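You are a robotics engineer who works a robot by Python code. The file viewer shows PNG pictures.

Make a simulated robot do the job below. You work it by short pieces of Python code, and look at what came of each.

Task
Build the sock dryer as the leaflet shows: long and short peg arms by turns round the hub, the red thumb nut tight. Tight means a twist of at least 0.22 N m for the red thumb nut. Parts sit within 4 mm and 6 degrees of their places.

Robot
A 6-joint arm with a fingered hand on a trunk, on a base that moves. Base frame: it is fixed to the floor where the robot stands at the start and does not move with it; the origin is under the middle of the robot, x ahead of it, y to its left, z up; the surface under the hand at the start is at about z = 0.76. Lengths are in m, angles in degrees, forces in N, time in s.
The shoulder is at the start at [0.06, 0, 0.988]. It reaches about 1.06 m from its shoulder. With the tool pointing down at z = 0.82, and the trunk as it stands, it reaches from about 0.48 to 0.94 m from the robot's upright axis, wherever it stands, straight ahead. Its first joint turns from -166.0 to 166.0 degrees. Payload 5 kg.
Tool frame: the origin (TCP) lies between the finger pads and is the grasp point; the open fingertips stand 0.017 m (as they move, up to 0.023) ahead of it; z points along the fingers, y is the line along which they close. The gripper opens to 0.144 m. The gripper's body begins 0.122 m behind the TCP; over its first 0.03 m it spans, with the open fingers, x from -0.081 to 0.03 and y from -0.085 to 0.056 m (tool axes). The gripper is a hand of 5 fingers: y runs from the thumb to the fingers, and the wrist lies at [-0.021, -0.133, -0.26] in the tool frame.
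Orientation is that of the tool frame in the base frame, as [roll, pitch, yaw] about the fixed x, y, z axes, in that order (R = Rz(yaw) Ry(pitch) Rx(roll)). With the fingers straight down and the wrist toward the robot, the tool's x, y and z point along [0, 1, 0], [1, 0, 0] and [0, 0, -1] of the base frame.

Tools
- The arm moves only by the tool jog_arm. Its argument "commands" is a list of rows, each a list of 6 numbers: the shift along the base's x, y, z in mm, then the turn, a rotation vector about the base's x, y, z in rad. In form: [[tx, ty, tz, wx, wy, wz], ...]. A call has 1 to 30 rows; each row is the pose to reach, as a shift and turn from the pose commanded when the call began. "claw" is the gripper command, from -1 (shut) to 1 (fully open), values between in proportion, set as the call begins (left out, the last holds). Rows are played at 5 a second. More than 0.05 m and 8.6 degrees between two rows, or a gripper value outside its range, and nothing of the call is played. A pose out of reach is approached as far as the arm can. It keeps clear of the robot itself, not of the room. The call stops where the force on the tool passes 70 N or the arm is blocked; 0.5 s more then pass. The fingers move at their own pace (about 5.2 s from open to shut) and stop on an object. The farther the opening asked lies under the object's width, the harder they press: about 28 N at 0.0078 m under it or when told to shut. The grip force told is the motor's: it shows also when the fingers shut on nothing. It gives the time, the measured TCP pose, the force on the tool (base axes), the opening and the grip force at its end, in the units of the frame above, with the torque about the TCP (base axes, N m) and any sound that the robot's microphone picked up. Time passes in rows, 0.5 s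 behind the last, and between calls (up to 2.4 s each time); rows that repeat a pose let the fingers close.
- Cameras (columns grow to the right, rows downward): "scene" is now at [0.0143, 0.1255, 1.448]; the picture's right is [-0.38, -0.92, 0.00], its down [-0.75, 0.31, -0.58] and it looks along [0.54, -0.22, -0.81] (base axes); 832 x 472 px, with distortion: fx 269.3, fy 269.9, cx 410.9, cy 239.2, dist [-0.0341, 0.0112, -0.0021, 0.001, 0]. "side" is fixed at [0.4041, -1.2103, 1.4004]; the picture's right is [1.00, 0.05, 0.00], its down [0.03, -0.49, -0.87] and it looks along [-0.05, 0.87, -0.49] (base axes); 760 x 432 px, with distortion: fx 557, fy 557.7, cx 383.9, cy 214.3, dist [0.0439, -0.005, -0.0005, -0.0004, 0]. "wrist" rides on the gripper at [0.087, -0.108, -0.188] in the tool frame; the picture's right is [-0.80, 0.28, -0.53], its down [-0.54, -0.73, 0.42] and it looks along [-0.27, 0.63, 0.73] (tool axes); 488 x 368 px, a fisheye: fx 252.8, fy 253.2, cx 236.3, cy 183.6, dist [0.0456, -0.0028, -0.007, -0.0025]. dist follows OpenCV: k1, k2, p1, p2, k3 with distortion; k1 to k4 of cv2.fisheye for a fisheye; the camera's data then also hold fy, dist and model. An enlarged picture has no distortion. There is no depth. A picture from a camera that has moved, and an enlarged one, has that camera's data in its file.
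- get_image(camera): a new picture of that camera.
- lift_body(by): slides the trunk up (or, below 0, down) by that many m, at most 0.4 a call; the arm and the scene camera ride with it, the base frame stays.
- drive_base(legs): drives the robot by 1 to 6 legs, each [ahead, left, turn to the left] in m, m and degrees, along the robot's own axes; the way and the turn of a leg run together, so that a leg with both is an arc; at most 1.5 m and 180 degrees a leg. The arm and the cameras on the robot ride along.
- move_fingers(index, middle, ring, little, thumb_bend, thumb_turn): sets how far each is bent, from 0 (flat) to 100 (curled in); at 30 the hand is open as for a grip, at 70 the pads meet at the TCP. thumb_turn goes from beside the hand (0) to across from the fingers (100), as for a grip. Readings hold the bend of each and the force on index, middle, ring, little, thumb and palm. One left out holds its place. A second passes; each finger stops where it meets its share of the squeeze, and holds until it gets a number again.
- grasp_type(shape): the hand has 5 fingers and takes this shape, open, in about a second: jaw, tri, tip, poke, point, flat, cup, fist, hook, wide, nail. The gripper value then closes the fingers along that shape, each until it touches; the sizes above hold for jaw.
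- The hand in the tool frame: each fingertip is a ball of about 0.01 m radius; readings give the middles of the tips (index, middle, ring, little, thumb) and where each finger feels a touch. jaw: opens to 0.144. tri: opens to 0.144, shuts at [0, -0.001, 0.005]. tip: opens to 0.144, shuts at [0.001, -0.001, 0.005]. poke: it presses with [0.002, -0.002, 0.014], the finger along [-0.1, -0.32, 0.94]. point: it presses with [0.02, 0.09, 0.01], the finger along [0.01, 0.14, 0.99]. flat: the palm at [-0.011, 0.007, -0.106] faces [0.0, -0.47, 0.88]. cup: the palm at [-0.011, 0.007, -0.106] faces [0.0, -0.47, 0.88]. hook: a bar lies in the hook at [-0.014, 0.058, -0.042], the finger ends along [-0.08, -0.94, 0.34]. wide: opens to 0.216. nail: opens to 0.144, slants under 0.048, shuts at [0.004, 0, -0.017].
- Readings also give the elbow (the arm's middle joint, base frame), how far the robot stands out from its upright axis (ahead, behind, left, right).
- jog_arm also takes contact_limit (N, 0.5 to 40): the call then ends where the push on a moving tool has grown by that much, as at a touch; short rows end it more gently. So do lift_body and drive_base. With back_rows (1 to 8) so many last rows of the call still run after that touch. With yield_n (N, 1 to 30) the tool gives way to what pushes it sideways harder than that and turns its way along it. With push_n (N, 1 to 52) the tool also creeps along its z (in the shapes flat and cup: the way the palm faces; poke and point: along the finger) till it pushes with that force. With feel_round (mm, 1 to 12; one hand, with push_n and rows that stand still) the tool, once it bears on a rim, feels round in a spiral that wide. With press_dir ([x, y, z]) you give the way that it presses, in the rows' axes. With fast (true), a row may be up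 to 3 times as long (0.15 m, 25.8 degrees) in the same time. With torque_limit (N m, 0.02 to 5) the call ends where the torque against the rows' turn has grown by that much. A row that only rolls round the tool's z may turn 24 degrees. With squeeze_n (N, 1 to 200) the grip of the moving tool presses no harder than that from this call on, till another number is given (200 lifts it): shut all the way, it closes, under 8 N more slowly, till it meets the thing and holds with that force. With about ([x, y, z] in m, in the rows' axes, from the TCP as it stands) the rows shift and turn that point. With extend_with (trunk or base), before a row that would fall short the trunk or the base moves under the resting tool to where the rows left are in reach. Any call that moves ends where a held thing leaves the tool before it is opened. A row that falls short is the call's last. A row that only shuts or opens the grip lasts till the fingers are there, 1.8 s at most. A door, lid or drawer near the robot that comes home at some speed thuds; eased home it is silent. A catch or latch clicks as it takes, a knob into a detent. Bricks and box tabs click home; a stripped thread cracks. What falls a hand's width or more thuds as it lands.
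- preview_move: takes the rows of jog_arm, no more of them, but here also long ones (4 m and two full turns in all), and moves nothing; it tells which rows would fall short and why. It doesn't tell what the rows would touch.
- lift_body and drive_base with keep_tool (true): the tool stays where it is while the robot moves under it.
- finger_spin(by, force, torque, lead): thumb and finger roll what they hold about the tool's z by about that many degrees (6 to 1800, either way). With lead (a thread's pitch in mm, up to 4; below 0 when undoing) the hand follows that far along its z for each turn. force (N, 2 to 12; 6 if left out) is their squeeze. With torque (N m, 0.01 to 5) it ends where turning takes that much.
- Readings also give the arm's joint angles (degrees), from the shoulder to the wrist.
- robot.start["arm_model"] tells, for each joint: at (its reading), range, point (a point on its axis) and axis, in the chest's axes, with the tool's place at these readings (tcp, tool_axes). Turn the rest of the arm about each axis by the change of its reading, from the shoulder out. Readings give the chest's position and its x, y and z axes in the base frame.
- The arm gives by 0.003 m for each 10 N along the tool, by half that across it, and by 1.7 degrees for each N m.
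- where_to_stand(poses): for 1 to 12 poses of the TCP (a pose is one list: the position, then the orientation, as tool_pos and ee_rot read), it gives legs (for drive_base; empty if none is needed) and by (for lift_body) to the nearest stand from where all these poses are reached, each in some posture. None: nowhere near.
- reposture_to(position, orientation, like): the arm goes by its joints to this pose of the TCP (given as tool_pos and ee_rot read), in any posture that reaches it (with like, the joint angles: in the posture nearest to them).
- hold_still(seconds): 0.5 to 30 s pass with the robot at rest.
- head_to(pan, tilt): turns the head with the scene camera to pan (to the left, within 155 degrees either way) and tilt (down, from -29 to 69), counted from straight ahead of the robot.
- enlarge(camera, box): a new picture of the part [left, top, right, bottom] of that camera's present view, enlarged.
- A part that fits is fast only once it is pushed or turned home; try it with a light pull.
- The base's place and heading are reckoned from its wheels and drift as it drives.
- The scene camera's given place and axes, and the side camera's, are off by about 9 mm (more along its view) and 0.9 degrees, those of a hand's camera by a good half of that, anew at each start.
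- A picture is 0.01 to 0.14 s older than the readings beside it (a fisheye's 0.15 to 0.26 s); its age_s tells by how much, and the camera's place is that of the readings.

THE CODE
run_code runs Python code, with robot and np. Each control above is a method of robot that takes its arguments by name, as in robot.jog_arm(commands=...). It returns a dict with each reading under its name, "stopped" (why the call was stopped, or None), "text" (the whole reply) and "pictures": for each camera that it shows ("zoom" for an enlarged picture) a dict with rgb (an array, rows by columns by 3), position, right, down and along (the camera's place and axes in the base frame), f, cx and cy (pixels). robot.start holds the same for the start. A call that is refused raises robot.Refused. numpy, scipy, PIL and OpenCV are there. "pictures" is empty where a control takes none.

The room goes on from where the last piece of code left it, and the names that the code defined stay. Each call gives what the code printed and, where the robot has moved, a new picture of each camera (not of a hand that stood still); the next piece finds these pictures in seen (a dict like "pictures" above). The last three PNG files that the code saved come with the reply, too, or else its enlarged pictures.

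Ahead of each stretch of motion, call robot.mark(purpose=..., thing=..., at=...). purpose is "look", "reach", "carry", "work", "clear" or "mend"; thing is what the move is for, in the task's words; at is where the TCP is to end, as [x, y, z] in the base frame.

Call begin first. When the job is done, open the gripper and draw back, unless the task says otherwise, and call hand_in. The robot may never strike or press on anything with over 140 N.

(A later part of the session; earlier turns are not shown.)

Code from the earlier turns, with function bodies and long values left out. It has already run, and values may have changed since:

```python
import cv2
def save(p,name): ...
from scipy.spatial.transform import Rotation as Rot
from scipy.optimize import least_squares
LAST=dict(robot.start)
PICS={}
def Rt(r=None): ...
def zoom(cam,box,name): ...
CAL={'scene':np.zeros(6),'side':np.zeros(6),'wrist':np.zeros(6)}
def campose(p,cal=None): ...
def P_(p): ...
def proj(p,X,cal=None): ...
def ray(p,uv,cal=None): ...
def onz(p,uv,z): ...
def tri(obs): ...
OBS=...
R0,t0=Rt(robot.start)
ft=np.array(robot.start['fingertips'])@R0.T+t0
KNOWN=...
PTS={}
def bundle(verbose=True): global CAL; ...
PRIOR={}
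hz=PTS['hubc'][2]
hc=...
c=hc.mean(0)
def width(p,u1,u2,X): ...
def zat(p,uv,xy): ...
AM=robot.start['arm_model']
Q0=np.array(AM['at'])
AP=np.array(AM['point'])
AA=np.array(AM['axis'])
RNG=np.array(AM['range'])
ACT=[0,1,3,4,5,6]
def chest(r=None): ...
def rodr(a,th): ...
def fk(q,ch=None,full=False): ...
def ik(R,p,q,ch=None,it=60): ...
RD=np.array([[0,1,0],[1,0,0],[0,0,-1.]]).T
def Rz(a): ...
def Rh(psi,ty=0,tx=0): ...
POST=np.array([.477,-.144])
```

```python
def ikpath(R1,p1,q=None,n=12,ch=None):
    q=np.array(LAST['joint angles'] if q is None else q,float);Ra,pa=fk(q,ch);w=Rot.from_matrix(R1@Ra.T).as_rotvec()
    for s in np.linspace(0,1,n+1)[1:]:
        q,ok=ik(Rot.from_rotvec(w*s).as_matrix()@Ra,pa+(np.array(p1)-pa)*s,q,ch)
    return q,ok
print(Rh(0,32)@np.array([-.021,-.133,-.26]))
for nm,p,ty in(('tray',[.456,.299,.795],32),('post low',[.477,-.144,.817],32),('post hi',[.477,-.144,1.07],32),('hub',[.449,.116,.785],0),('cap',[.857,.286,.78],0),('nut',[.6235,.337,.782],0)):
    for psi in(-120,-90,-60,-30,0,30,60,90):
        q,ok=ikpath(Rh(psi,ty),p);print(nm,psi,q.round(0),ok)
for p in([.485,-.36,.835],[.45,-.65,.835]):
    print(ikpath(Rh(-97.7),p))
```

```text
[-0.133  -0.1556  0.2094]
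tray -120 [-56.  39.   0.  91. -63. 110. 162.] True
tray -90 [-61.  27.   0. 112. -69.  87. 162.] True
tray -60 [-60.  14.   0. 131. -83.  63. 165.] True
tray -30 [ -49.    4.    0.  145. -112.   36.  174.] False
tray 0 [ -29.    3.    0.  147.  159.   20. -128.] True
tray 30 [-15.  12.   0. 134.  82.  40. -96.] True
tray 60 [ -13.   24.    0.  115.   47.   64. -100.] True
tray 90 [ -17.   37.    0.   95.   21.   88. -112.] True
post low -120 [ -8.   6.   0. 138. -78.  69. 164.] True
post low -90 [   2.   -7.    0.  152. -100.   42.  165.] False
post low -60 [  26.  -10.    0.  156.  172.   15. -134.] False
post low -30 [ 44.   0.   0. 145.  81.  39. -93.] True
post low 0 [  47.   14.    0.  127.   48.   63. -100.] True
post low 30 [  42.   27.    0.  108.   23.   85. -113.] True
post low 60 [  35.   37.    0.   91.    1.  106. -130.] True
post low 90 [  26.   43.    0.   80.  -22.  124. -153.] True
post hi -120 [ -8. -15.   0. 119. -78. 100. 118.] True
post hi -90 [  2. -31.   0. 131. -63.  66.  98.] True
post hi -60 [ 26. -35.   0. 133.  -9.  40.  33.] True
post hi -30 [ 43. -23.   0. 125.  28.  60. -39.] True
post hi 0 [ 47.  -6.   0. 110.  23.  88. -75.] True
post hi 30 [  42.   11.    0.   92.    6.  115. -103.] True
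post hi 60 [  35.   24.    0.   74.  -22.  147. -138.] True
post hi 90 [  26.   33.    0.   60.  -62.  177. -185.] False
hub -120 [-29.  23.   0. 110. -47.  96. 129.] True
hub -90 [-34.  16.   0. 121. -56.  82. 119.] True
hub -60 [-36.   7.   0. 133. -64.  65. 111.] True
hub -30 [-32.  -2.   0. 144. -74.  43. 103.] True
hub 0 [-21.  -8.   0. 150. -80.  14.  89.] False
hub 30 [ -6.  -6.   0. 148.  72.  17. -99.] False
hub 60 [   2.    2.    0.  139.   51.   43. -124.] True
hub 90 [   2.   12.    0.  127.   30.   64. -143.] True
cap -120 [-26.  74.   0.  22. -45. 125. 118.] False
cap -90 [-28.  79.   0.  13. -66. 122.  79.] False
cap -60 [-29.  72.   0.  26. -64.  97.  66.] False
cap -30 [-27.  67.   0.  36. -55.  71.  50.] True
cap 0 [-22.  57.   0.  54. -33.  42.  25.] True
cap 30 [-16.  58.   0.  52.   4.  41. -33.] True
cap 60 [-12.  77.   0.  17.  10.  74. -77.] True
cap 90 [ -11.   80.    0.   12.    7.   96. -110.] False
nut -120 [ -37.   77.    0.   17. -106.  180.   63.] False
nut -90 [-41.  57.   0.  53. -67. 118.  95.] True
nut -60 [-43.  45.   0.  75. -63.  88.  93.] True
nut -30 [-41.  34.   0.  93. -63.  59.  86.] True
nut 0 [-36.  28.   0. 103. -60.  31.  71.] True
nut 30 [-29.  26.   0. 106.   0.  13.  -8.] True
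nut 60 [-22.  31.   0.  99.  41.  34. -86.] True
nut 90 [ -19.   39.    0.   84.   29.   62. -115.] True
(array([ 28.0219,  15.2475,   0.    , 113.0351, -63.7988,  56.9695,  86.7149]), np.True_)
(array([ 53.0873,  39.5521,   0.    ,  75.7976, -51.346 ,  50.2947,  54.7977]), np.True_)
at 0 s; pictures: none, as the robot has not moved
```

```python
from scipy.ndimage import gaussian_filter1d
CMD=np.r_[robot.start['tool_pos'],0,0,0].astype(float)   # x y z psi ty tx
LOG=[]
def upd(r,show=True):
    LAST.update({k:v for k,v in r.items() if k!='pictures'});LOG.append((CMD.copy(),{k:v for k,v in r.items() if k!='pictures'}))
    if show: print(r['text'])
    return r
def brief(r):
    R,t=Rt(r);e=Rot.from_matrix(R@Rh(*CMD[3:]).T).as_rotvec(degrees=True)
    print('stopped',r['stopped'],'pos',t,'err mm',((t-CMD[:3])*1000).round(1),'deg',e.round(2),'F',r['force'],'T',r['ft_torque'],'w',r['grip_width'],'gf',r['grip_force'],r['finger forces'])
    for l in r['text'].split('\n'):
        if not l.split(':')[0] in('t','tool_pos','ee_rot','force','ft_torque','grip_width','grip_force','shape','bend','finger forces','fingertips','joint angles','elbow','trunk travel left (down, up)','robot x, y, heading','stands out','chest position','chest axes','head pan, tilt'):print('   ',l)
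def rows_of(ps):
    R0=Rh(*CMD[3:])
    return [list(np.r_[(p[:3]-CMD[:3])*1000,Rot.from_matrix(Rh(*p[3:])@R0.T).as_rotvec()]) for p in np.array(ps,float)]
def plan(wps,step=.04,astep=7.5,blend=.7):
    # wps: (pose6) or (pose6, step); gives rows in time with rounded corners
    P=[CMD.copy()];T=[0.]
    for w in wps:
        s=step
        if len(w)==2:w,s=w
        w=np.array(w,float);d=w-P[-1]
        T.append(T[-1]+max(np.linalg.norm(d[:3])/s,np.linalg.norm(d[3:])/astep,1e-3));P.append(w)
    P=np.array(P);pad=2.5*blend;tt=np.arange(-2*pad,T[-1]+2*pad,.02)
    X=gaussian_filter1d(np.stack([np.interp(tt,T,P[:,i]) for i in range(6)],1),blend/.02,axis=0,mode='nearest',truncate=2.5)
    n=int(np.ceil(T[-1]+pad));ts=np.linspace(-pad/2,T[-1]+pad/2,n+1)[1:]
    out=np.stack([np.interp(ts,tt,X[:,i]) for i in range(6)],1);out[-1]=P[-1]
    return out
def claw(w): return float(np.clip(w/.144*2-1,-1,1))
def pose_meas(r=None):
    R,t=Rt(r)
    s=least_squares(lambda a:Rot.from_matrix(R@Rh(*a).T).as_rotvec(),CMD[3:]);return np.r_[t,s.x]
def play(ps,w=None,**kw):
    global CMD
    ps=np.array(ps,float)
    if w is not None: kw['claw']=claw(w)
    for part in np.array_split(ps,int(np.ceil(len(ps)/30))):
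        r=robot.jog_arm(commands=rows_of(part),**kw)
        CMD=part[-1].copy();upd(r,False);brief(r)
        if r['stopped'] or 'push_n' in kw or 'yield_n' in kw:
            m=pose_meas(r);CMD[:3]=m[:3]
            if np.abs(m[3:]-CMD[3:]).max()>1.0:CMD[3:]=m[3:]
            if r['stopped']:break
    return r
def check(ps):
    q=np.array(LAST['joint angles'],float);qs=[];oks=[]
    for p in ps:
        q,ok=ik(Rh(*p[3:]),p[:3],q);qs.append(q);oks.append(ok)
    qs=np.array(qs);print(len(ps),'rows ok',all(oks),'max dq',np.abs(np.diff(qs,axis=0)).max(0).round(0) if len(qs)>1 else 0,'end',q.round(0));return qs
def hold(n): return [CMD.copy()]*n
TUBE=PTS['tube'].copy()
robot.mark(purpose='reach',thing='green tray',at=[TUBE[0],TUBE[1],.80])
r=upd(robot.grasp_type(shape='tri'))
z=zoom('side',[400,0,530,95],'d1_hand')
```

```text
t: 0.9
tool_pos: [0.4798, -0.0975, 1.0824]
ee_rot: [-180.0, -0.1, 89.9]
force: [0.2, -0.6, 0.4]
ft_torque: [0.01, -0.04, -0.02]
grip_width: 0.1424
grip_force: 0.1
shape: tri
bend: [31.0, 30.0, 94.0, 92.0, 31.0, 97.0]
finger forces: [0.0, 0.0, 0.0, 0.1, 0.0, 0.0]
fingertips: [[0.0113, 0.0809, 0.005], [-0.0121, 0.0819, 0.007], [-0.0359, -0.0106, -0.076], [-0.0521, -0.0131, -0.0784], [0.0009, -0.0829, 0.0032]]
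joint angles: [22.5, -22.9, 0.0, 116.4, 0.1, 61.7, -45.3]
elbow: [-0.0343, 0.0409, 1.33]
trunk travel left (down, up): [-0.397, 0.193]
robot x, y, heading: [-0.0006, 0.0015, 0.1]
stands out: [0.588, 0.319, 0.319, 0.319]
chest position: [0.0007, -0.0006, 0.9874]
chest axes: [[1.0, 0.0, -0.0002], [0.0, 1.0, -0.0002], [0.0002, 0.0002, 1.0]]
head pan, tilt: [-22.5, 54.4]
at 1 s; pictures: scene, wrist, side, d1_hand.png
```

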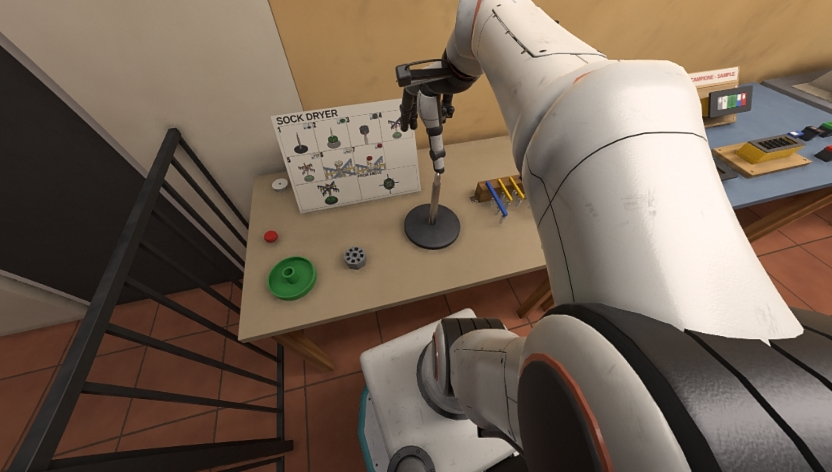

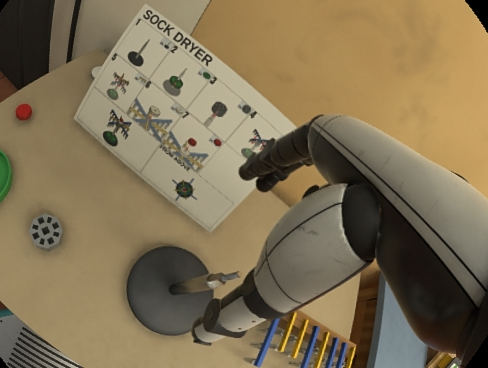

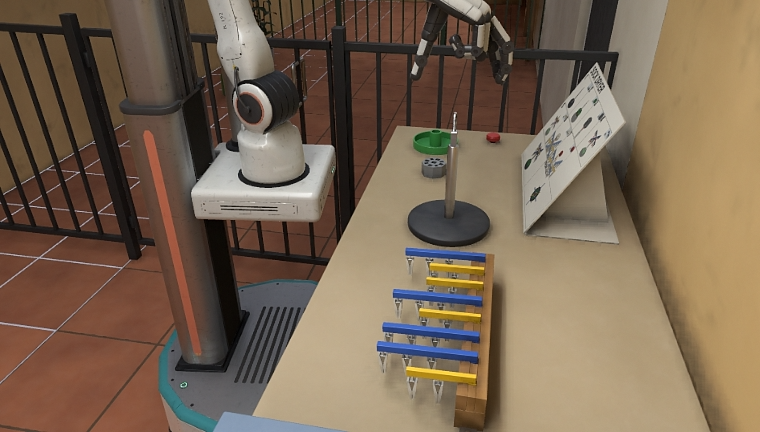

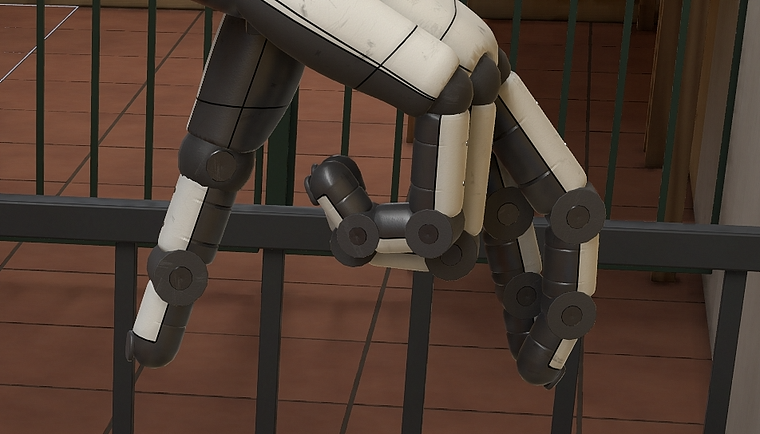

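```python
def at(p,psi,ty=0,tx=0,off=(0,0,0)):
    return np.r_[np.array(p,float)-Rh(psi,ty,tx)@np.array(off,float),psi,ty,tx]
g=at([TUBE[0],TUBE[1],.792],45,32,0,(0,0,.005))
ps=plan([[.475,.0,1.075,12,6,0],g+[0,0,.09,0,0,0],(g+[0,0,.045,0,0,0],.025)])
check(ps)
print(robot.preview_move(commands=rows_of(ps))['text'])
r=play(ps,w=.056)
print(r['fingertips'],r['joint angles'])
def camtool(r):
    R,t=Rt(r);p=r['pictures']['wrist'];return R.T@(p['position']-t),Rot.from_matrix(R.T@np.array([p['right'],p['down'],p['along']]).T).as_rotvec(degrees=True)
print(camtool(r),camtool(robot.start))
```

```text
15 rows ok True max dq [3. 5. 0. 2. 5. 2. 4.] end [-13.  13.   0. 124.  55.  54. -88.]
every row is in reach
fingertips at the last pose, as now bent (base frame): [[0.507, 0.363, 0.844], [0.522, 0.349, 0.829], [0.501, 0.239, 0.887], [0.51, 0.226, 0.881], [0.399, 0.239, 0.839]]
stopped None pos [0.459  0.2954 0.8406] err mm [ 1.  -1.4 -0.6] deg [-0.06  0.06 -0.05] F [0.1, -0.2, -0.2] T [0.01, 0.01, 0.02] w 0.0549 gf 0.1 [0.0, 0.0, 0.1, 0.0, 0.1, 0.0]
    joints allow a turn about the tool's z of: [30.0, -80.0]
[[0.0118, 0.0384, 0.0045], [-0.0135, 0.0378, 0.0061], [-0.035, -0.0101, -0.0791], [-0.0526, -0.0114, -0.0874], [0.0002, -0.039, 0.005]] [-12.4, 12.6, 0.0, 124.4, 54.9, 54.3, -88.2]
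Traceback (most recent call last):
  File "code13", line 12, in <module>
    print(camtool(r),camtool(robot.start))
          ~~~~~~~^^^
  File "code13", line 11, in camtool
    R,t=Rt(r);p=r['pictures']['wrist'];return R.T@(p['position']-t),Rot.from_matrix(R.T@np.array([p['right'],p['down'],p['along']]).T).as_rotvec(degrees=True)
                ~~~~~~~~~~~~~^^^^^^^^^
KeyError: 'wrist'
at 5 s; pictures: scene, wrist, side
```

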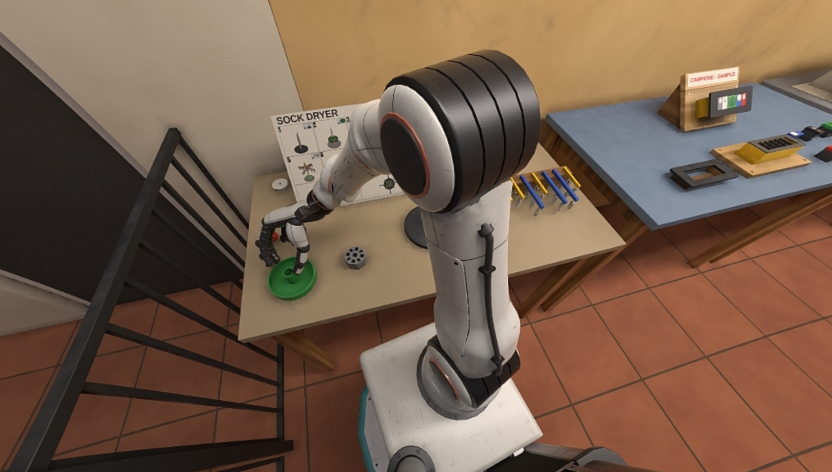

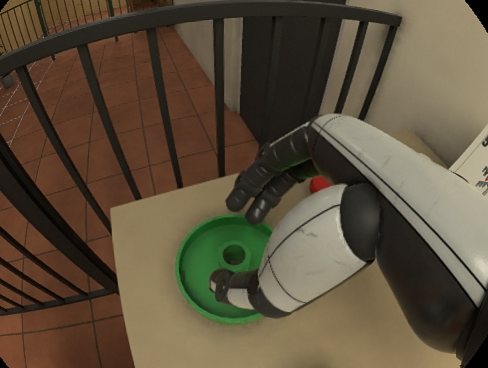

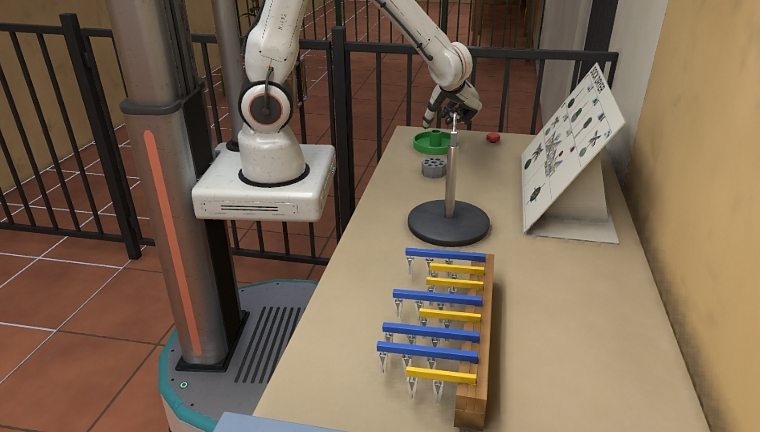

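```python
def camtool(p):
    R,t=Rt(p['state']);return R.T@(p['position']-t),Rot.from_matrix(R.T@np.array([p['right'],p['down'],p['along']]).T).as_rotvec(degrees=True)
def tips(r=None):
    r=r or LAST;R,t=Rt(r);return np.array(r['fingertips'])@R.T+t
def overlay(name,pts=(),lines=(),balls=(),out=None,gain=1.0):
    p=PICS[name];im=np.clip(p['rgb'].astype(float)*gain,0,255).astype(np.uint8).copy();S=16
    ip=lambda X:tuple(int(round(v*S)) for v in proj(p,X))
    for X in pts: cv2.circle(im,ip(X),2*S,(255,0,255),-1,cv2.LINE_AA,4)
    for L in lines:
        for a,b in zip(L[:-1],L[1:]): cv2.line(im,ip(a),ip(b),(0,255,255),1,cv2.LINE_AA,4)
    R,t=campose(p)
    for X,rad in balls:
        d=(X-t)/np.linalg.norm(X-t);u=np.cross(d,[0,0,1]);u/=np.linalg.norm(u);v=np.cross(d,u)
        L=[X+rad*(np.cos(a)*u+np.sin(a)*v) for a in np.linspace(0,2*np.pi,40)]
        for a,b in zip(L[:-1],L[1:]): cv2.line(im,ip(a),ip(b),(255,0,0),1,cv2.LINE_AA,4)
    save(im,out or name+'.png')
def circ(c,r,n=48): return [np.array(c)+r*np.array([np.cos(a),np.sin(a),0]) for a in np.linspace(0,2*np.pi,n)]
z=zoom('wrist',[185,180,285,300],'w1_tray');print(camtool(z),camtool(PICS['w0_hub']))
z=zoom('scene',[245,240,325,290],'s1_tray');print(z['position'],z['along'])
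z=zoom('side',[410,100,480,150],'d1_tray')
T=tips()
for n in('w1_tray','s1_tray','d1_tray'):overlay(n,[TUBE],[circ(TUBE,.0115)],[(T[i],.01) for i in(0,1,4)],gain=1.4)
```

```text
(array([ 0.0887, -0.1086, -0.1865]), array([-35.3219,  45.9796, 142.2221])) (array([ 0.0884, -0.1086, -0.1867]), array([-35.1681,  45.8966, 142.1784]))
[0.0151 0.1263 1.4479] [ 0.5366 -0.2234 -0.8137]
at 5 s; pictures: w1_tray.png, s1_tray.png, d1_tray.png
```

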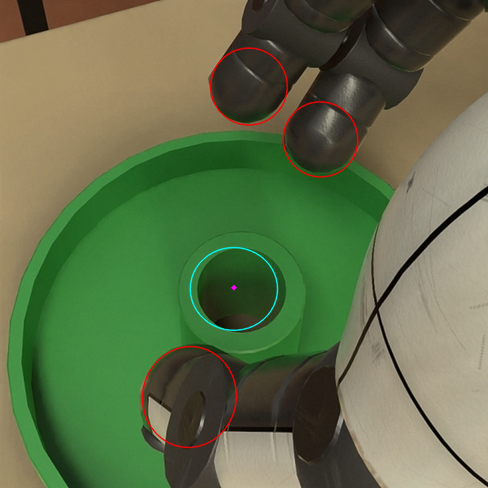

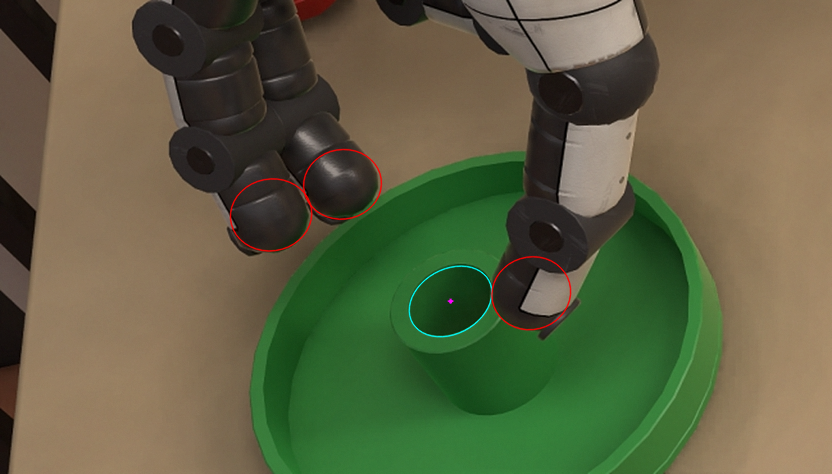

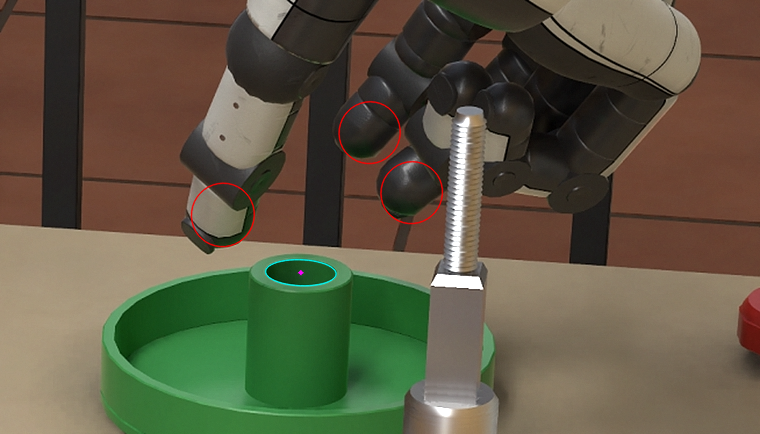

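```python
OBS['tube']+=[('w1_tray',(242,290)),('s1_tray',(450,300)),('d1_tray',(301,272))]
OBS['stud']+=[('d1_tray',(470,111)),('w0_top',(379,186))]
KNOWN=[k[:3]+(0.003,) for k in KNOWN]
KNOWN+=[('w1_tray',(246,86),T[0],.0007),('w1_tray',(321,137),T[1],.0007),('s1_tray',(271,214),T[0],.0008),('s1_tray',(341,181),T[1],.0008),('s1_tray',(531,292),T[4],.001),('d1_tray',(365,128),T[0],.0008),('d1_tray',(408,188),T[1],.0008)]
bundle()
TUBE=PTS['tube'].copy()
# frame of commands: take the reading as the truth
CMD[:3]=Rt()[1]
g=at([TUBE[0],TUBE[1],TUBE[2]-.0135],45,32,0,(0,0,.005));print(g,CMD)
robot.mark(purpose='reach',thing='green tray',at=list(g[:3]))
r=play(plan([(g,.012)]))
r=play(hold(5),w=0,squeeze_n=12)
print(r['fingertips'])
z=zoom('wrist',[185,180,285,300],'w2_tray')
z=zoom('scene',[255,245,335,300],'s2_tray')
z=zoom('side',[405,110,475,160],'d2_tray')
```

```text
hubc [0.4498 0.1159 0.7925] [0.1 0. ] [-0.1 -0.1] [ 0.1 -0. ]
lTL [0.8399 0.219  1.0271] [0.3 0.4] [ 0.2 -1. ] [0.2 0. ]
lBL [0.6951 0.2393 0.7645] [0.3 0.3] [-0.9  0.8] [ 1.3 -0.7]
lBR [ 0.6374 -0.1759  0.7673] [-0.2 -0.8] [-1.1  0.8] [0.3 0.2] [-0.3 -0. ] [0.4 1.1]
stud [ 0.4776 -0.1437  1.0193] [0.2 0. ] [0.  0.1] [ 0.  -0.1] [-0.1  0. ]
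shoulder [ 0.4779 -0.145   0.951 ] [-0.1 -0.1] [-0.2  0.2]
b1o [ 0.3905 -0.3488  0.8306] [0.8 1.3] [ 0.2 -0.2] [ 0.2 -0.4]
b1i [ 0.5326 -0.3682  0.8372] [-0.1 -0.2] [-0.1  0. ]
y2o [ 0.4341 -0.3967  0.8327] [ 0.4 -0.3] [-0.1 -0. ] [-0.4 -0.4]
y3o [ 0.4285 -0.4382  0.833 ] [0.8 0.3] [ 0.1 -0.1] [-0.4 -0.3]
y2i [ 0.527  -0.4096  0.837 ] [-0.6  0.1] [-0.1  0.1] [ 0.7 -0.1]
y3i [ 0.5211 -0.4509  0.8373] [-0.7 -0.2] [-0.1  0.1] [0.5 0.1]
b4i [ 0.5158 -0.4916  0.8371] [-0.  0.] [ 0.  -0.1]
b6i [ 0.5047 -0.5749  0.8374] [-0.  0.] [ 0.  -0.1]
b7i [ 0.4989 -0.6165  0.8379] [ 0.1 -0. ] [-0.2  0.5]
y8i [ 0.493  -0.658   0.8379] [ 0.1 -0. ] [-0.2  0.5]
nut [0.6251 0.3376 0.7828] [-0.3 -0.5] [-0.3  0.3]
tube [0.4576 0.2986 0.8045] [ 0.2 -0.4] [0.2 0.1] [-0.7 -0.4] [ 0.3 -0.2] [-0.   0.2]
known d0_hand [-1.4702 -1.6088]
known d0_hand [-3.7977 -0.8167]
known s0_top [-1.3274  0.1201]
known w0_post [ 2.3209 -2.0861]
known w1_tray [ 0.9821 -0.0122]
known w1_tray [0.103  0.5372]
known s1_tray [-0.4558  0.0682]
known s1_tray [0.029  0.8491]
known s1_tray [-0.3475  0.1771]
known d1_tray [ 0.1352 -0.2482]
known d1_tray [-0.2017 -0.2608]
{'scene': array([-0.0003,  0.0023, -0.0051, -0.0033,  0.0054, -0.0039]), 'side': array([-0.001 , -0.0016,  0.0089, -0.0095, -0.0068, -0.0075]), 'wrist': array([ 0.0002, -0.0023,  0.0044,  0.0025, -0.0009,  0.0052])}
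[ 0.4595  0.2968  0.7952 45.     32.      0.    ] [ 0.459   0.2954  0.8406 45.     32.      0.    ]
stopped None pos [0.4577 0.297  0.7948] err mm [-1.8  0.2 -0.4] deg [-0.06  0.06 -0.05] F [-0.3, -0.2, 0.2] T [0.03, -0.04, 0.0] w 0.0549 gf 0.1 [0.1, 0.0, 0.1, 0.0, 0.1, 0.0]
    joints allow a turn about the tool's z of: [30.0, -80.0]
stopped None pos [0.4578 0.297  0.795 ] err mm [-1.7  0.2 -0.2] deg [-0.13 -0.01 -0.05] F [-0.1, 0.1, -1.0] T [-0.03, -0.06, 0.0] w 0.0287 gf 8.5 [3.4, 3.0, 0.1, 0.0, 6.6, 0.1]
    mean force: [0.11, 0.14, -0.04]
    touch: [[0.0091, 0.0153, 0.0029], [-0.0092, 0.0171, 0.0073], -, -, [-0.0009, -0.016, 0.0032]]
    joints allow a turn about the tool's z of: [30.0, -80.0]
[[0.0128, 0.0231, 0.0051], [-0.0126, 0.0244, 0.0053], [-0.0365, -0.0085, -0.0924], [-0.0524, -0.0079, -0.0994], [0.0002, -0.0247, 0.0039]]
at 9 s; pictures: scene, wrist, side, w2_tray.png, s2_tray.png, d2_tray.png
```

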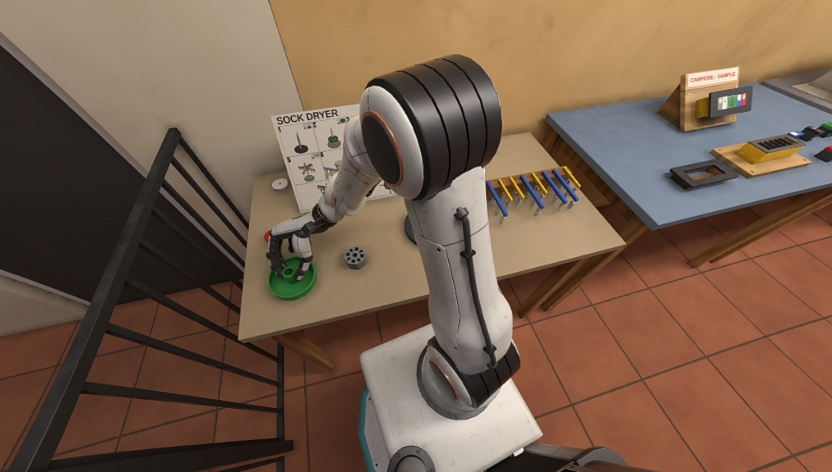

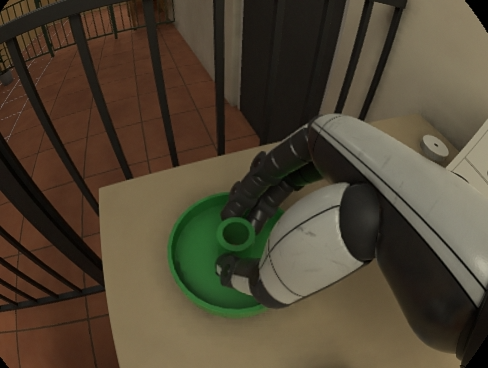

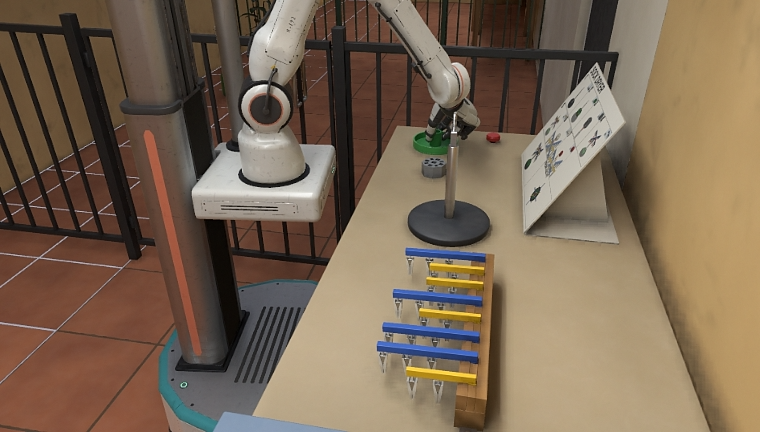

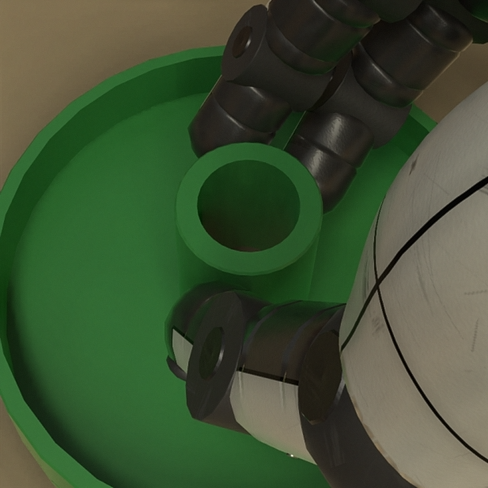

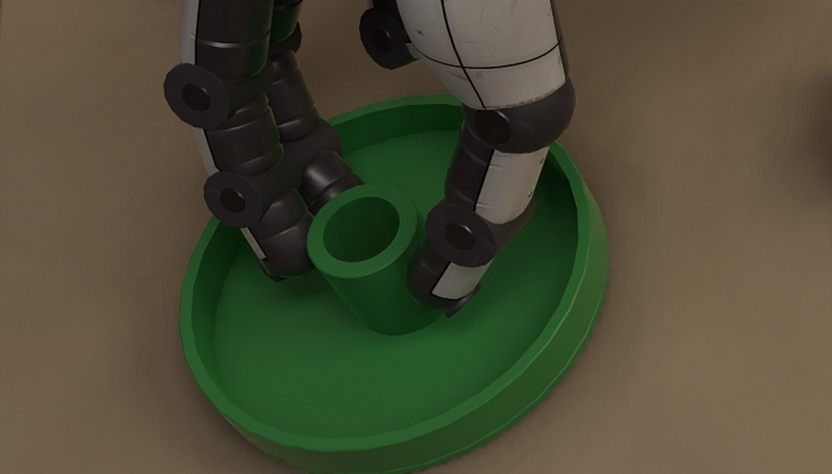

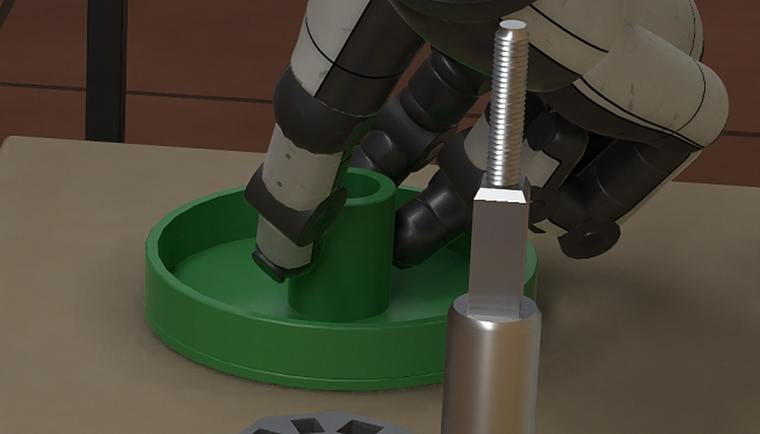

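```python
z=zoom('wrist',[410,125,460,175],'w2_cap')
tt=tri([('w2_tray',(249,206)),('s2_tray',(361,229))]);R,t=Rt();print(tt,R.T@(tt-t),camtool(PICS['w2_tray']))
TRAY_BOT=R.T@(tt-[0,0,.044]-t);print(TRAY_BOT)
STUD=PTS['stud'].copy();POST=np.array([.4777,-.144])
h=at([*POST,STUD[2]+.012],5,32,0,TRAY_BOT);print(h)
robot.mark(purpose='carry',thing='green tray',at=list(h[:3]))
c=CMD.copy()
ps=plan([(c+[0,0,.03,0,0,0],.012),c+[0,-.02,.12,0,0,0],[.47,.06,h[2]+.02,22,32,0],h+[0,.02,.02,0,0,0],(h,.012)],step=.035)
check(ps)
r=play(ps)
z=zoom('side',[395,45,525,145],'d3_tray')
z=zoom('wrist',[160,180,300,320],'w3_tray')
```

```text
[0.4576 0.2989 0.8055] [ 0.0068  0.0012 -0.0082] (array([ 0.0881, -0.1071, -0.187 ]), array([-35.0991,  45.9168, 142.2502]))
[-0.0164  0.0013  0.0292]
[ 0.4765 -0.1456  1.0648  5.     32.      0.    ]
23 rows ok True max dq [5. 4. 0. 2. 5. 4. 4.] end [ 47.  -2.   0. 107.  21.  93. -81.]
stopped None pos [ 0.4761 -0.1444  1.0654] err mm [-0.4  1.2  0.6] deg [0.19 0.1  0.35] F [-0.3, 1.4, -0.7] T [-0.01, 0.02, 0.03] w 0.0268 gf 11.9 [5.1, 4.9, 0.0, 0.0, 10.3, 0.0]
    touch: [[0.0095, 0.0148, 0.0041], [-0.0085, 0.017, 0.0065], -, -, [0.0003, -0.0157, 0.0036]]
    joints allow a turn about the tool's z of: [140.0, -60.0]
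at 15 s; pictures: scene, wrist, side, w2_cap.png, d3_tray.png, w3_tray.png
```

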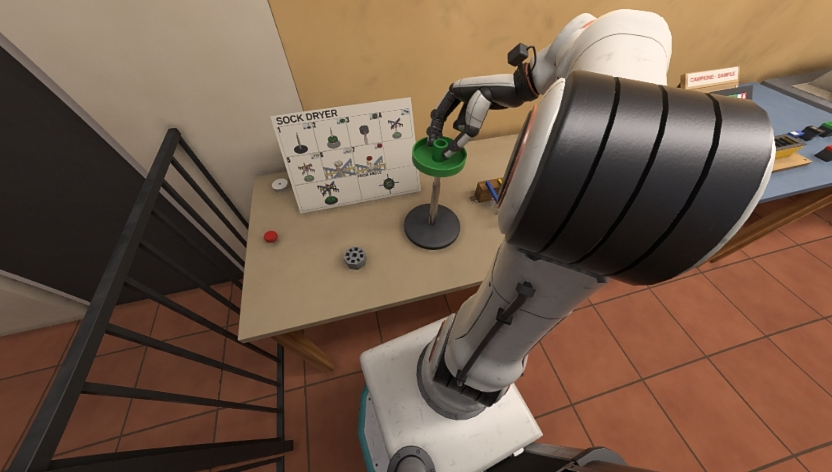

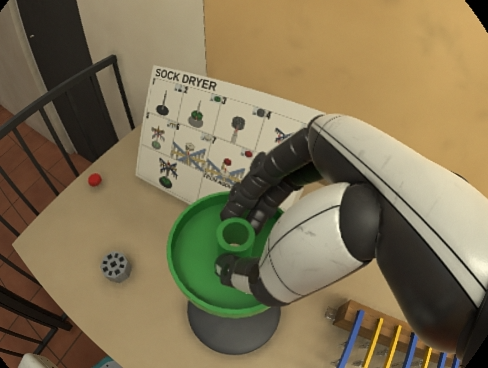

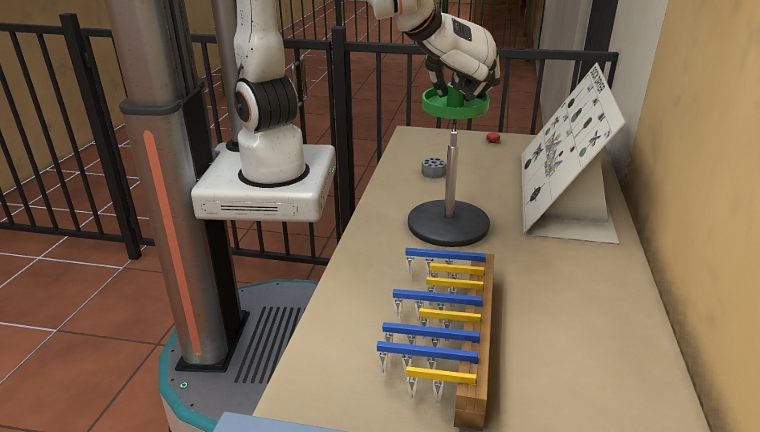

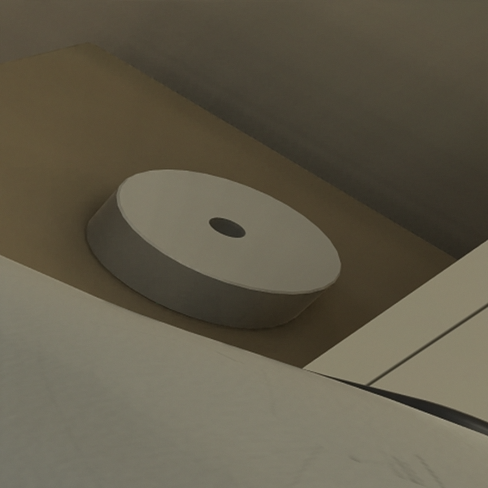

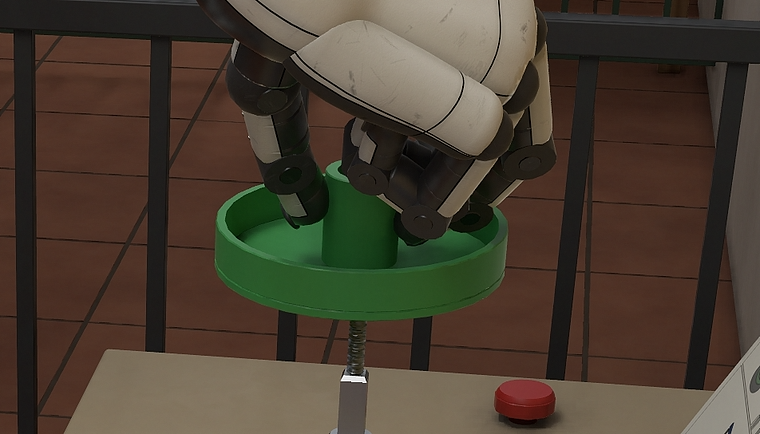

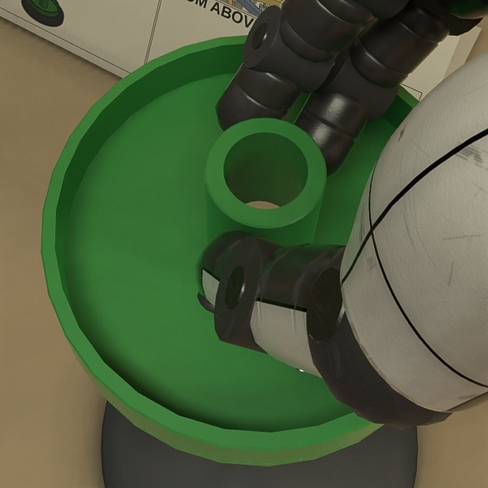

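```python
z=zoom('wrist',[92,242,140,290],'w3_hub')
z=zoom('wrist',[80,165,112,197],'w3_nut')
z=zoom('wrist',[320,290,420,368],'w3_rack')
z=zoom('scene',[400,125,480,215],'s3_tray')
R,t=Rt();b=t+R@TRAY_BOT;print(b)
ax=[np.r_[POST,zz] for zz in(.783,1.019)]
for n in('s3_tray','d3_tray'):overlay(n,[b+[0,0,.044]],[circ(b+[0,0,.044],.0115),circ(b+[0,0,.021],.065),ax,circ(np.r_[POST,.951],.0107)],out='o_'+n+'.png',gain=1.3)
save(np.hstack([PICS[n]['rgb'] for n in('w3_hub','w3_nut','w3_rack')]),'a.png')
```

```text
[ 0.4772 -0.1426  1.0319]
at 15 s; pictures: o_s3_tray.png, o_d3_tray.png, a.png
```

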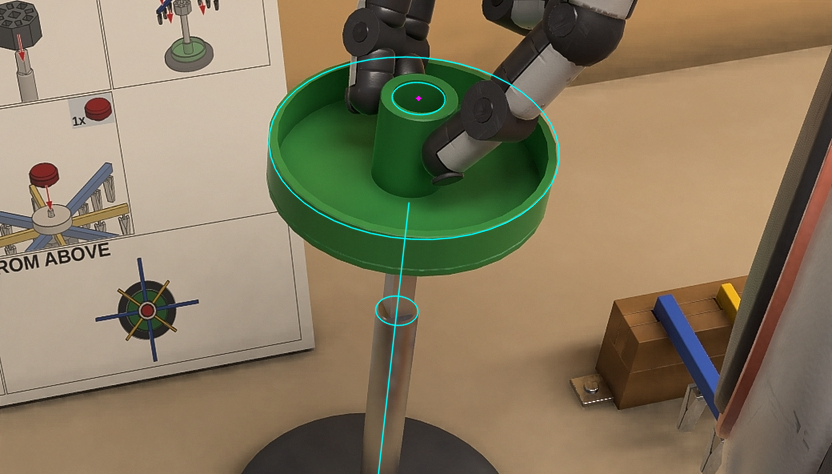

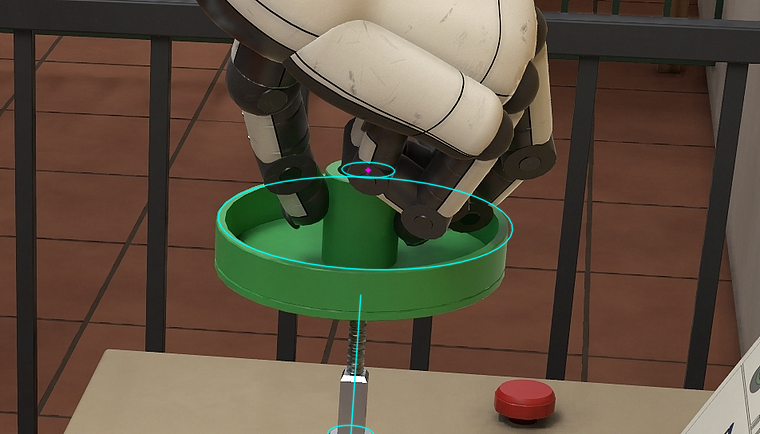

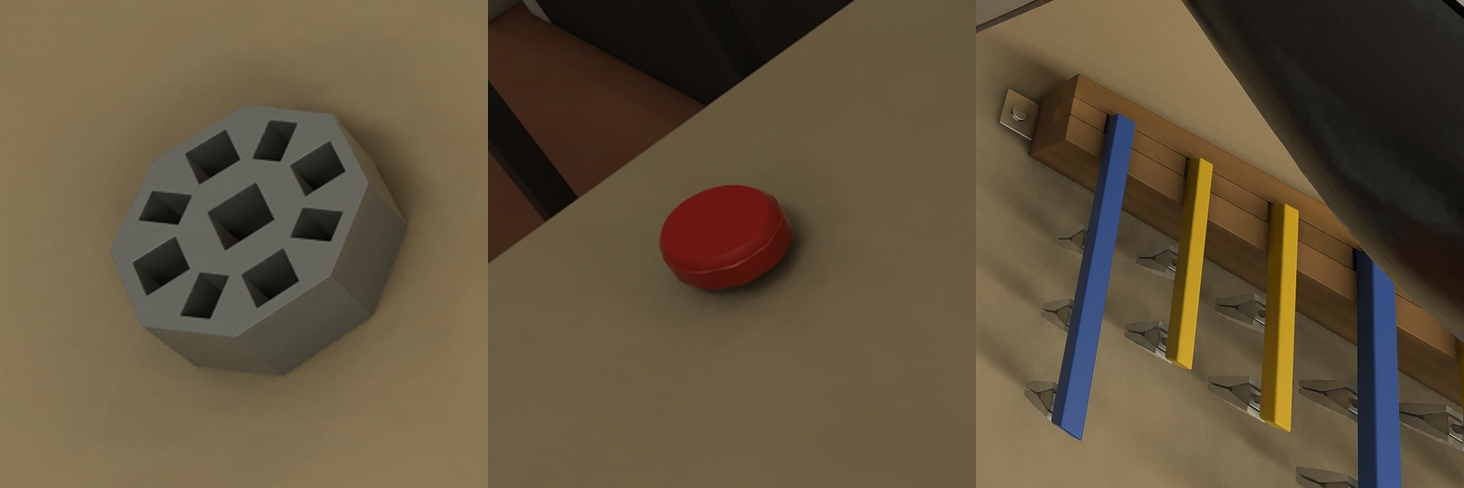

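```python
OBS['hubc']+=[('w3_hub',(241,216))]
OBS['nut']+=[('w3_nut',(233,221)),('d0_nut',(386,188))]
OBS['cap']=[('w2_cap',(227,228)),('s0_cap',(334,217))]
OBS['tube3']=[('s3_tray',(419,98)),('w3_tray',(266,171)),('d3_tray',(364,171))]
OBS['tube2']=[('w2_tray',(249,206)),('s2_tray',(361,229)),('d2_tray',(345,186))]
OBS['b1o']+=[('w3_rack',(97,434))];OBS['b1i']+=[('w3_rack',(151,118))]
OBS['y2o']+=[('w3_rack',(210,366))];OBS['y2i']+=[('w3_rack',(231,161))]
OBS['y3o']+=[('w3_rack',(308,428))];OBS['y3i']+=[('w3_rack',(317,207))]
bundle()
POST=(PTS['stud'][:2]*2+PTS['shoulder'][:2])/3
d=POST-PTS['tube3'][:2];print(POST,d)
c=CMD.copy();c[:2]+=d
e=c.copy();e[2]-=(b[2]-.779)
robot.mark(purpose='carry',thing='green tray',at=list(e[:3]))
ps=plan([(c-[0,0,.012,0,0,0],.008),(c-[0,0,.10,0,0,0],.007),(e+[0,0,.015,0,0,0],.016),(e,.005)])
check(ps)
r=play(ps,contact_limit=5)
```

```text
hubc [0.4493 0.1165 0.7917] [-0.1  0.1] [ 0.3 -0.1] [ 0.  -0.3] [0.  0.2]
lTL [0.8416 0.2181 1.0252] [0.5 0.5] [ 0.4 -1.9] [0.  0.5]
lBL [0.6955 0.24   0.7627] [0.3 0.5] [-0.3  0.5] [ 1.1 -0.9]
lBR [ 0.6367 -0.1755  0.7645] [-0.2 -0.6] [-0.8  0.3] [-0.1  0.2] [-0.3  0.1] [0.8 0.6]
stud [ 0.4777 -0.1439  1.0183] [0.2 0.1] [0.1 0. ] [ 0.1 -0.1] [-0.2  0.1]
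shoulder [ 0.4773 -0.1451  0.9495] [-0.2 -0.3] [-0.5  0.4]
b1o [ 0.3891 -0.3483  0.8284] [1.2 1.2] [ 0.5 -0.2] [0.3 0.2] [-0.3 -0.2]
b1i [ 0.5315 -0.3675  0.834 ] [-0.4 -0. ] [-0.2  0.1] [ 0.4 -0.3]
y2o [ 0.4326 -0.3965  0.8302] [ 1.  -0.3] [-0.1  0.1] [0.  0.3] [-0.6 -0.5]
y3o [ 0.4269 -0.4379  0.8302] [1.5 0.3] [ 0.1 -0.1] [-0.   0.5] [-0.4 -0.6]
y2i [ 0.5259 -0.4091  0.8338] [-0.7  0.2] [-0.2  0.1] [ 0.9 -0.1] [ 0.1 -0.3]
y3i [ 0.5199 -0.4506  0.8339] [-0.6 -0.3] [-0.1  0.1] [0.9 0. ] [-0.3  0.1]
b4i [ 0.5145 -0.491   0.8334] [-0.1  0. ] [ 0.1 -0.2]
b6i [ 0.5033 -0.5743  0.8332] [-0.  0.] [ 0.  -0.1]
b7i [ 0.4974 -0.6159  0.8334] [ 0.2 -0. ] [-0.3  0.6]
y8i [ 0.4914 -0.6575  0.8332] [ 0.2 -0. ] [-0.3  0.7]
nut [0.6264 0.3378 0.7821] [ 0.  -1.5] [ 0.5 -0.1] [-0.6  0.1] [-0.1  0.3]
tube [0.4577 0.2991 0.8041] [ 0.4 -0.5] [0.2 0.2] [-0.9 -0.7] [ 0.5 -0.3] [-0.   0.2]
cap [0.8651 0.2877 0.7676] [0.4 0.4] [-0.4  0.2]
tube3 [ 0.4754 -0.1431  1.0746] [-0.   0.4] [ 0.2 -0.3] [-0.3 -0.2]
tube2 [0.4583 0.2996 0.804 ] [-0.1  0.4] [-0.3 -0.1] [ 0.3 -0.1]
known d0_hand [-1.4642 -2.0251]
known d0_hand [-4.2702 -2.0856]
known s0_top [-2.1092 -0.9417]
known w0_post [ 1.4403 -1.1776]
known w1_tray [ 0.7474 -0.5286]
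known w1_tray [0.1387 0.0612]
known s1_tray [-0.0846 -0.0338]
known s1_tray [0.3982 0.6257]
known s1_tray [-0.0598 -0.1212]
known d1_tray [-0.2027 -0.4313]
known d1_tray [-0.4699 -0.567 ]
{'scene': array([ 0.0017,  0.0004, -0.0044, -0.0075,  0.0027, -0.0011]), 'side': array([-0.0027,  0.0015,  0.006 , -0.0076, -0.0065, -0.003 ]), 'wrist': array([ 0.0023, -0.0028,  0.0067, -0.0019, -0.0081,  0.008 ])}
[ 0.4775 -0.1443] [ 0.0021 -0.0012]
28 rows ok True max dq [0. 2. 0. 1. 2. 2. 2.] end [  46.   17.    0.  123.   44.   66. -102.]
stopped stopped in row 14: the force on the tool changed by as much as was asked; the commanded pose now lies on the row's line, as far along as the tool got pos [ 0.4775 -0.1453  0.9838] err mm [ -1.2   1.5 172. ] deg [ 0.09  0.09 -0.25] F [-0.4, 0.0, -0.2] T [0.0, -0.01, -0.02] w 0.0273 gf 12.0 [6.0, 6.1, 0.0, 0.0, 11.2, 0.1]
    touch: [[0.0086, 0.0158, 0.0037], [-0.0087, 0.0175, 0.0071], -, -, [-0.0004, -0.0146, 0.0044]]
    joints allow a turn about the tool's z of: [160.0, -70.0]
    stopped in row 14: the force on the tool changed by as much as was asked; the commanded pose now lies on the row's line, as far along as the tool got
at 19 s; pictures: scene, wrist, side
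```

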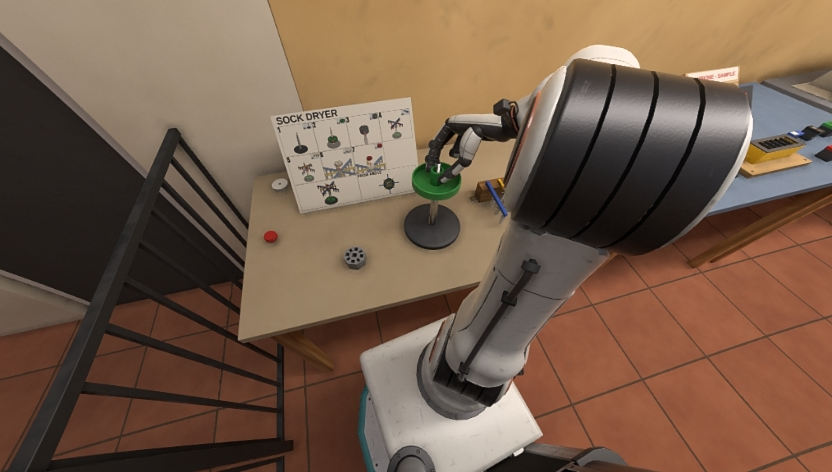

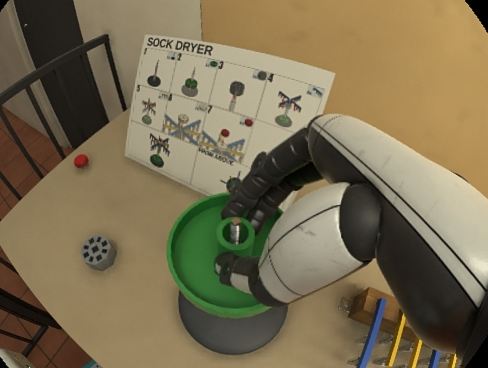

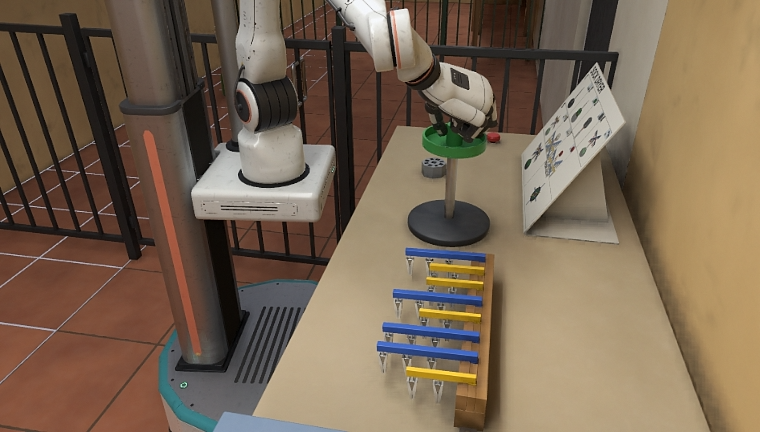

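```python
z=zoom('wrist',[205,205,265,265],'w4_tray');print(camtool(z))
z=zoom('scene',[405,155,470,215],'s4_tray')
z=zoom('side',[415,115,495,180],'d4_tray')
R,t=Rt();b=t+R@TRAY_BOT;print(b)
ax=[np.r_[POST,zz] for zz in(.783,1.019)]
for n in('w4_tray','s4_tray','d4_tray'):overlay(n,[b+[0,0,.044]],[ax],gain=1.4)
```

```text
(array([ 0.0861, -0.1079, -0.1891]), array([-34.9771,  45.793 , 142.1549]))
[ 0.4786 -0.1436  0.9503]
at 19 s; pictures: w4_tray.png, s4_tray.png, d4_tray.png
```

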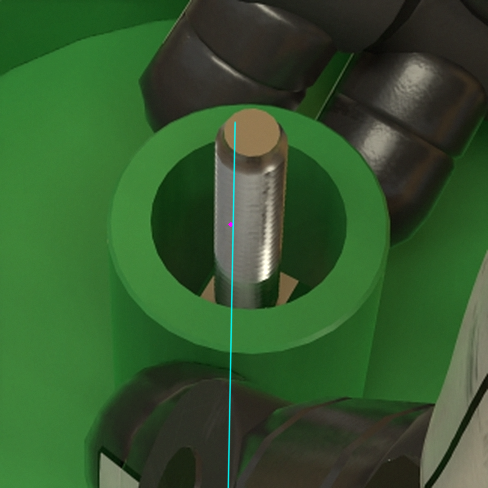

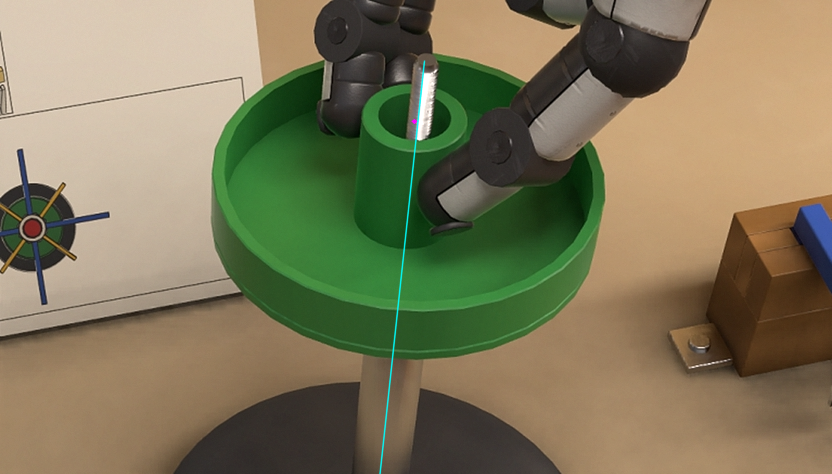

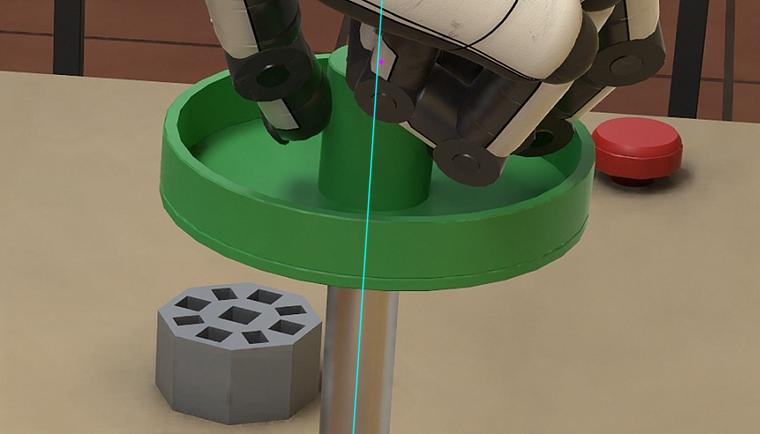

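```python
c=CMD.copy();c[:2]+=[-.0021,-.0009]
e=c.copy();e[2]=.812
ps=np.vstack([[c,c],[c-[0,0,dz,0,0,0] for dz in np.r_[.002,.005,np.linspace(.01,c[2]-e[2],20)]]])
r=play(ps,contact_limit=6)
```

```text
stopped None pos [ 0.4761 -0.1478  0.8122] err mm [ 0.7 -1.6  0.2] deg [ 0.19  0.1  -0.25] F [0.7, 0.6, 0.5] T [-0.04, -0.02, -0.04] w 0.025 gf 8.7 [4.2, 4.4, 0.0, 0.1, 8.1, 0.0]
    touch: [[0.0088, 0.0152, 0.0036], [-0.0091, 0.0157, 0.0074], -, -, [0.0006, -0.0161, 0.0037]]
    joints allow a turn about the tool's z of: [270.0, -60.0]
at 27 s; pictures: scene, wrist, side
```

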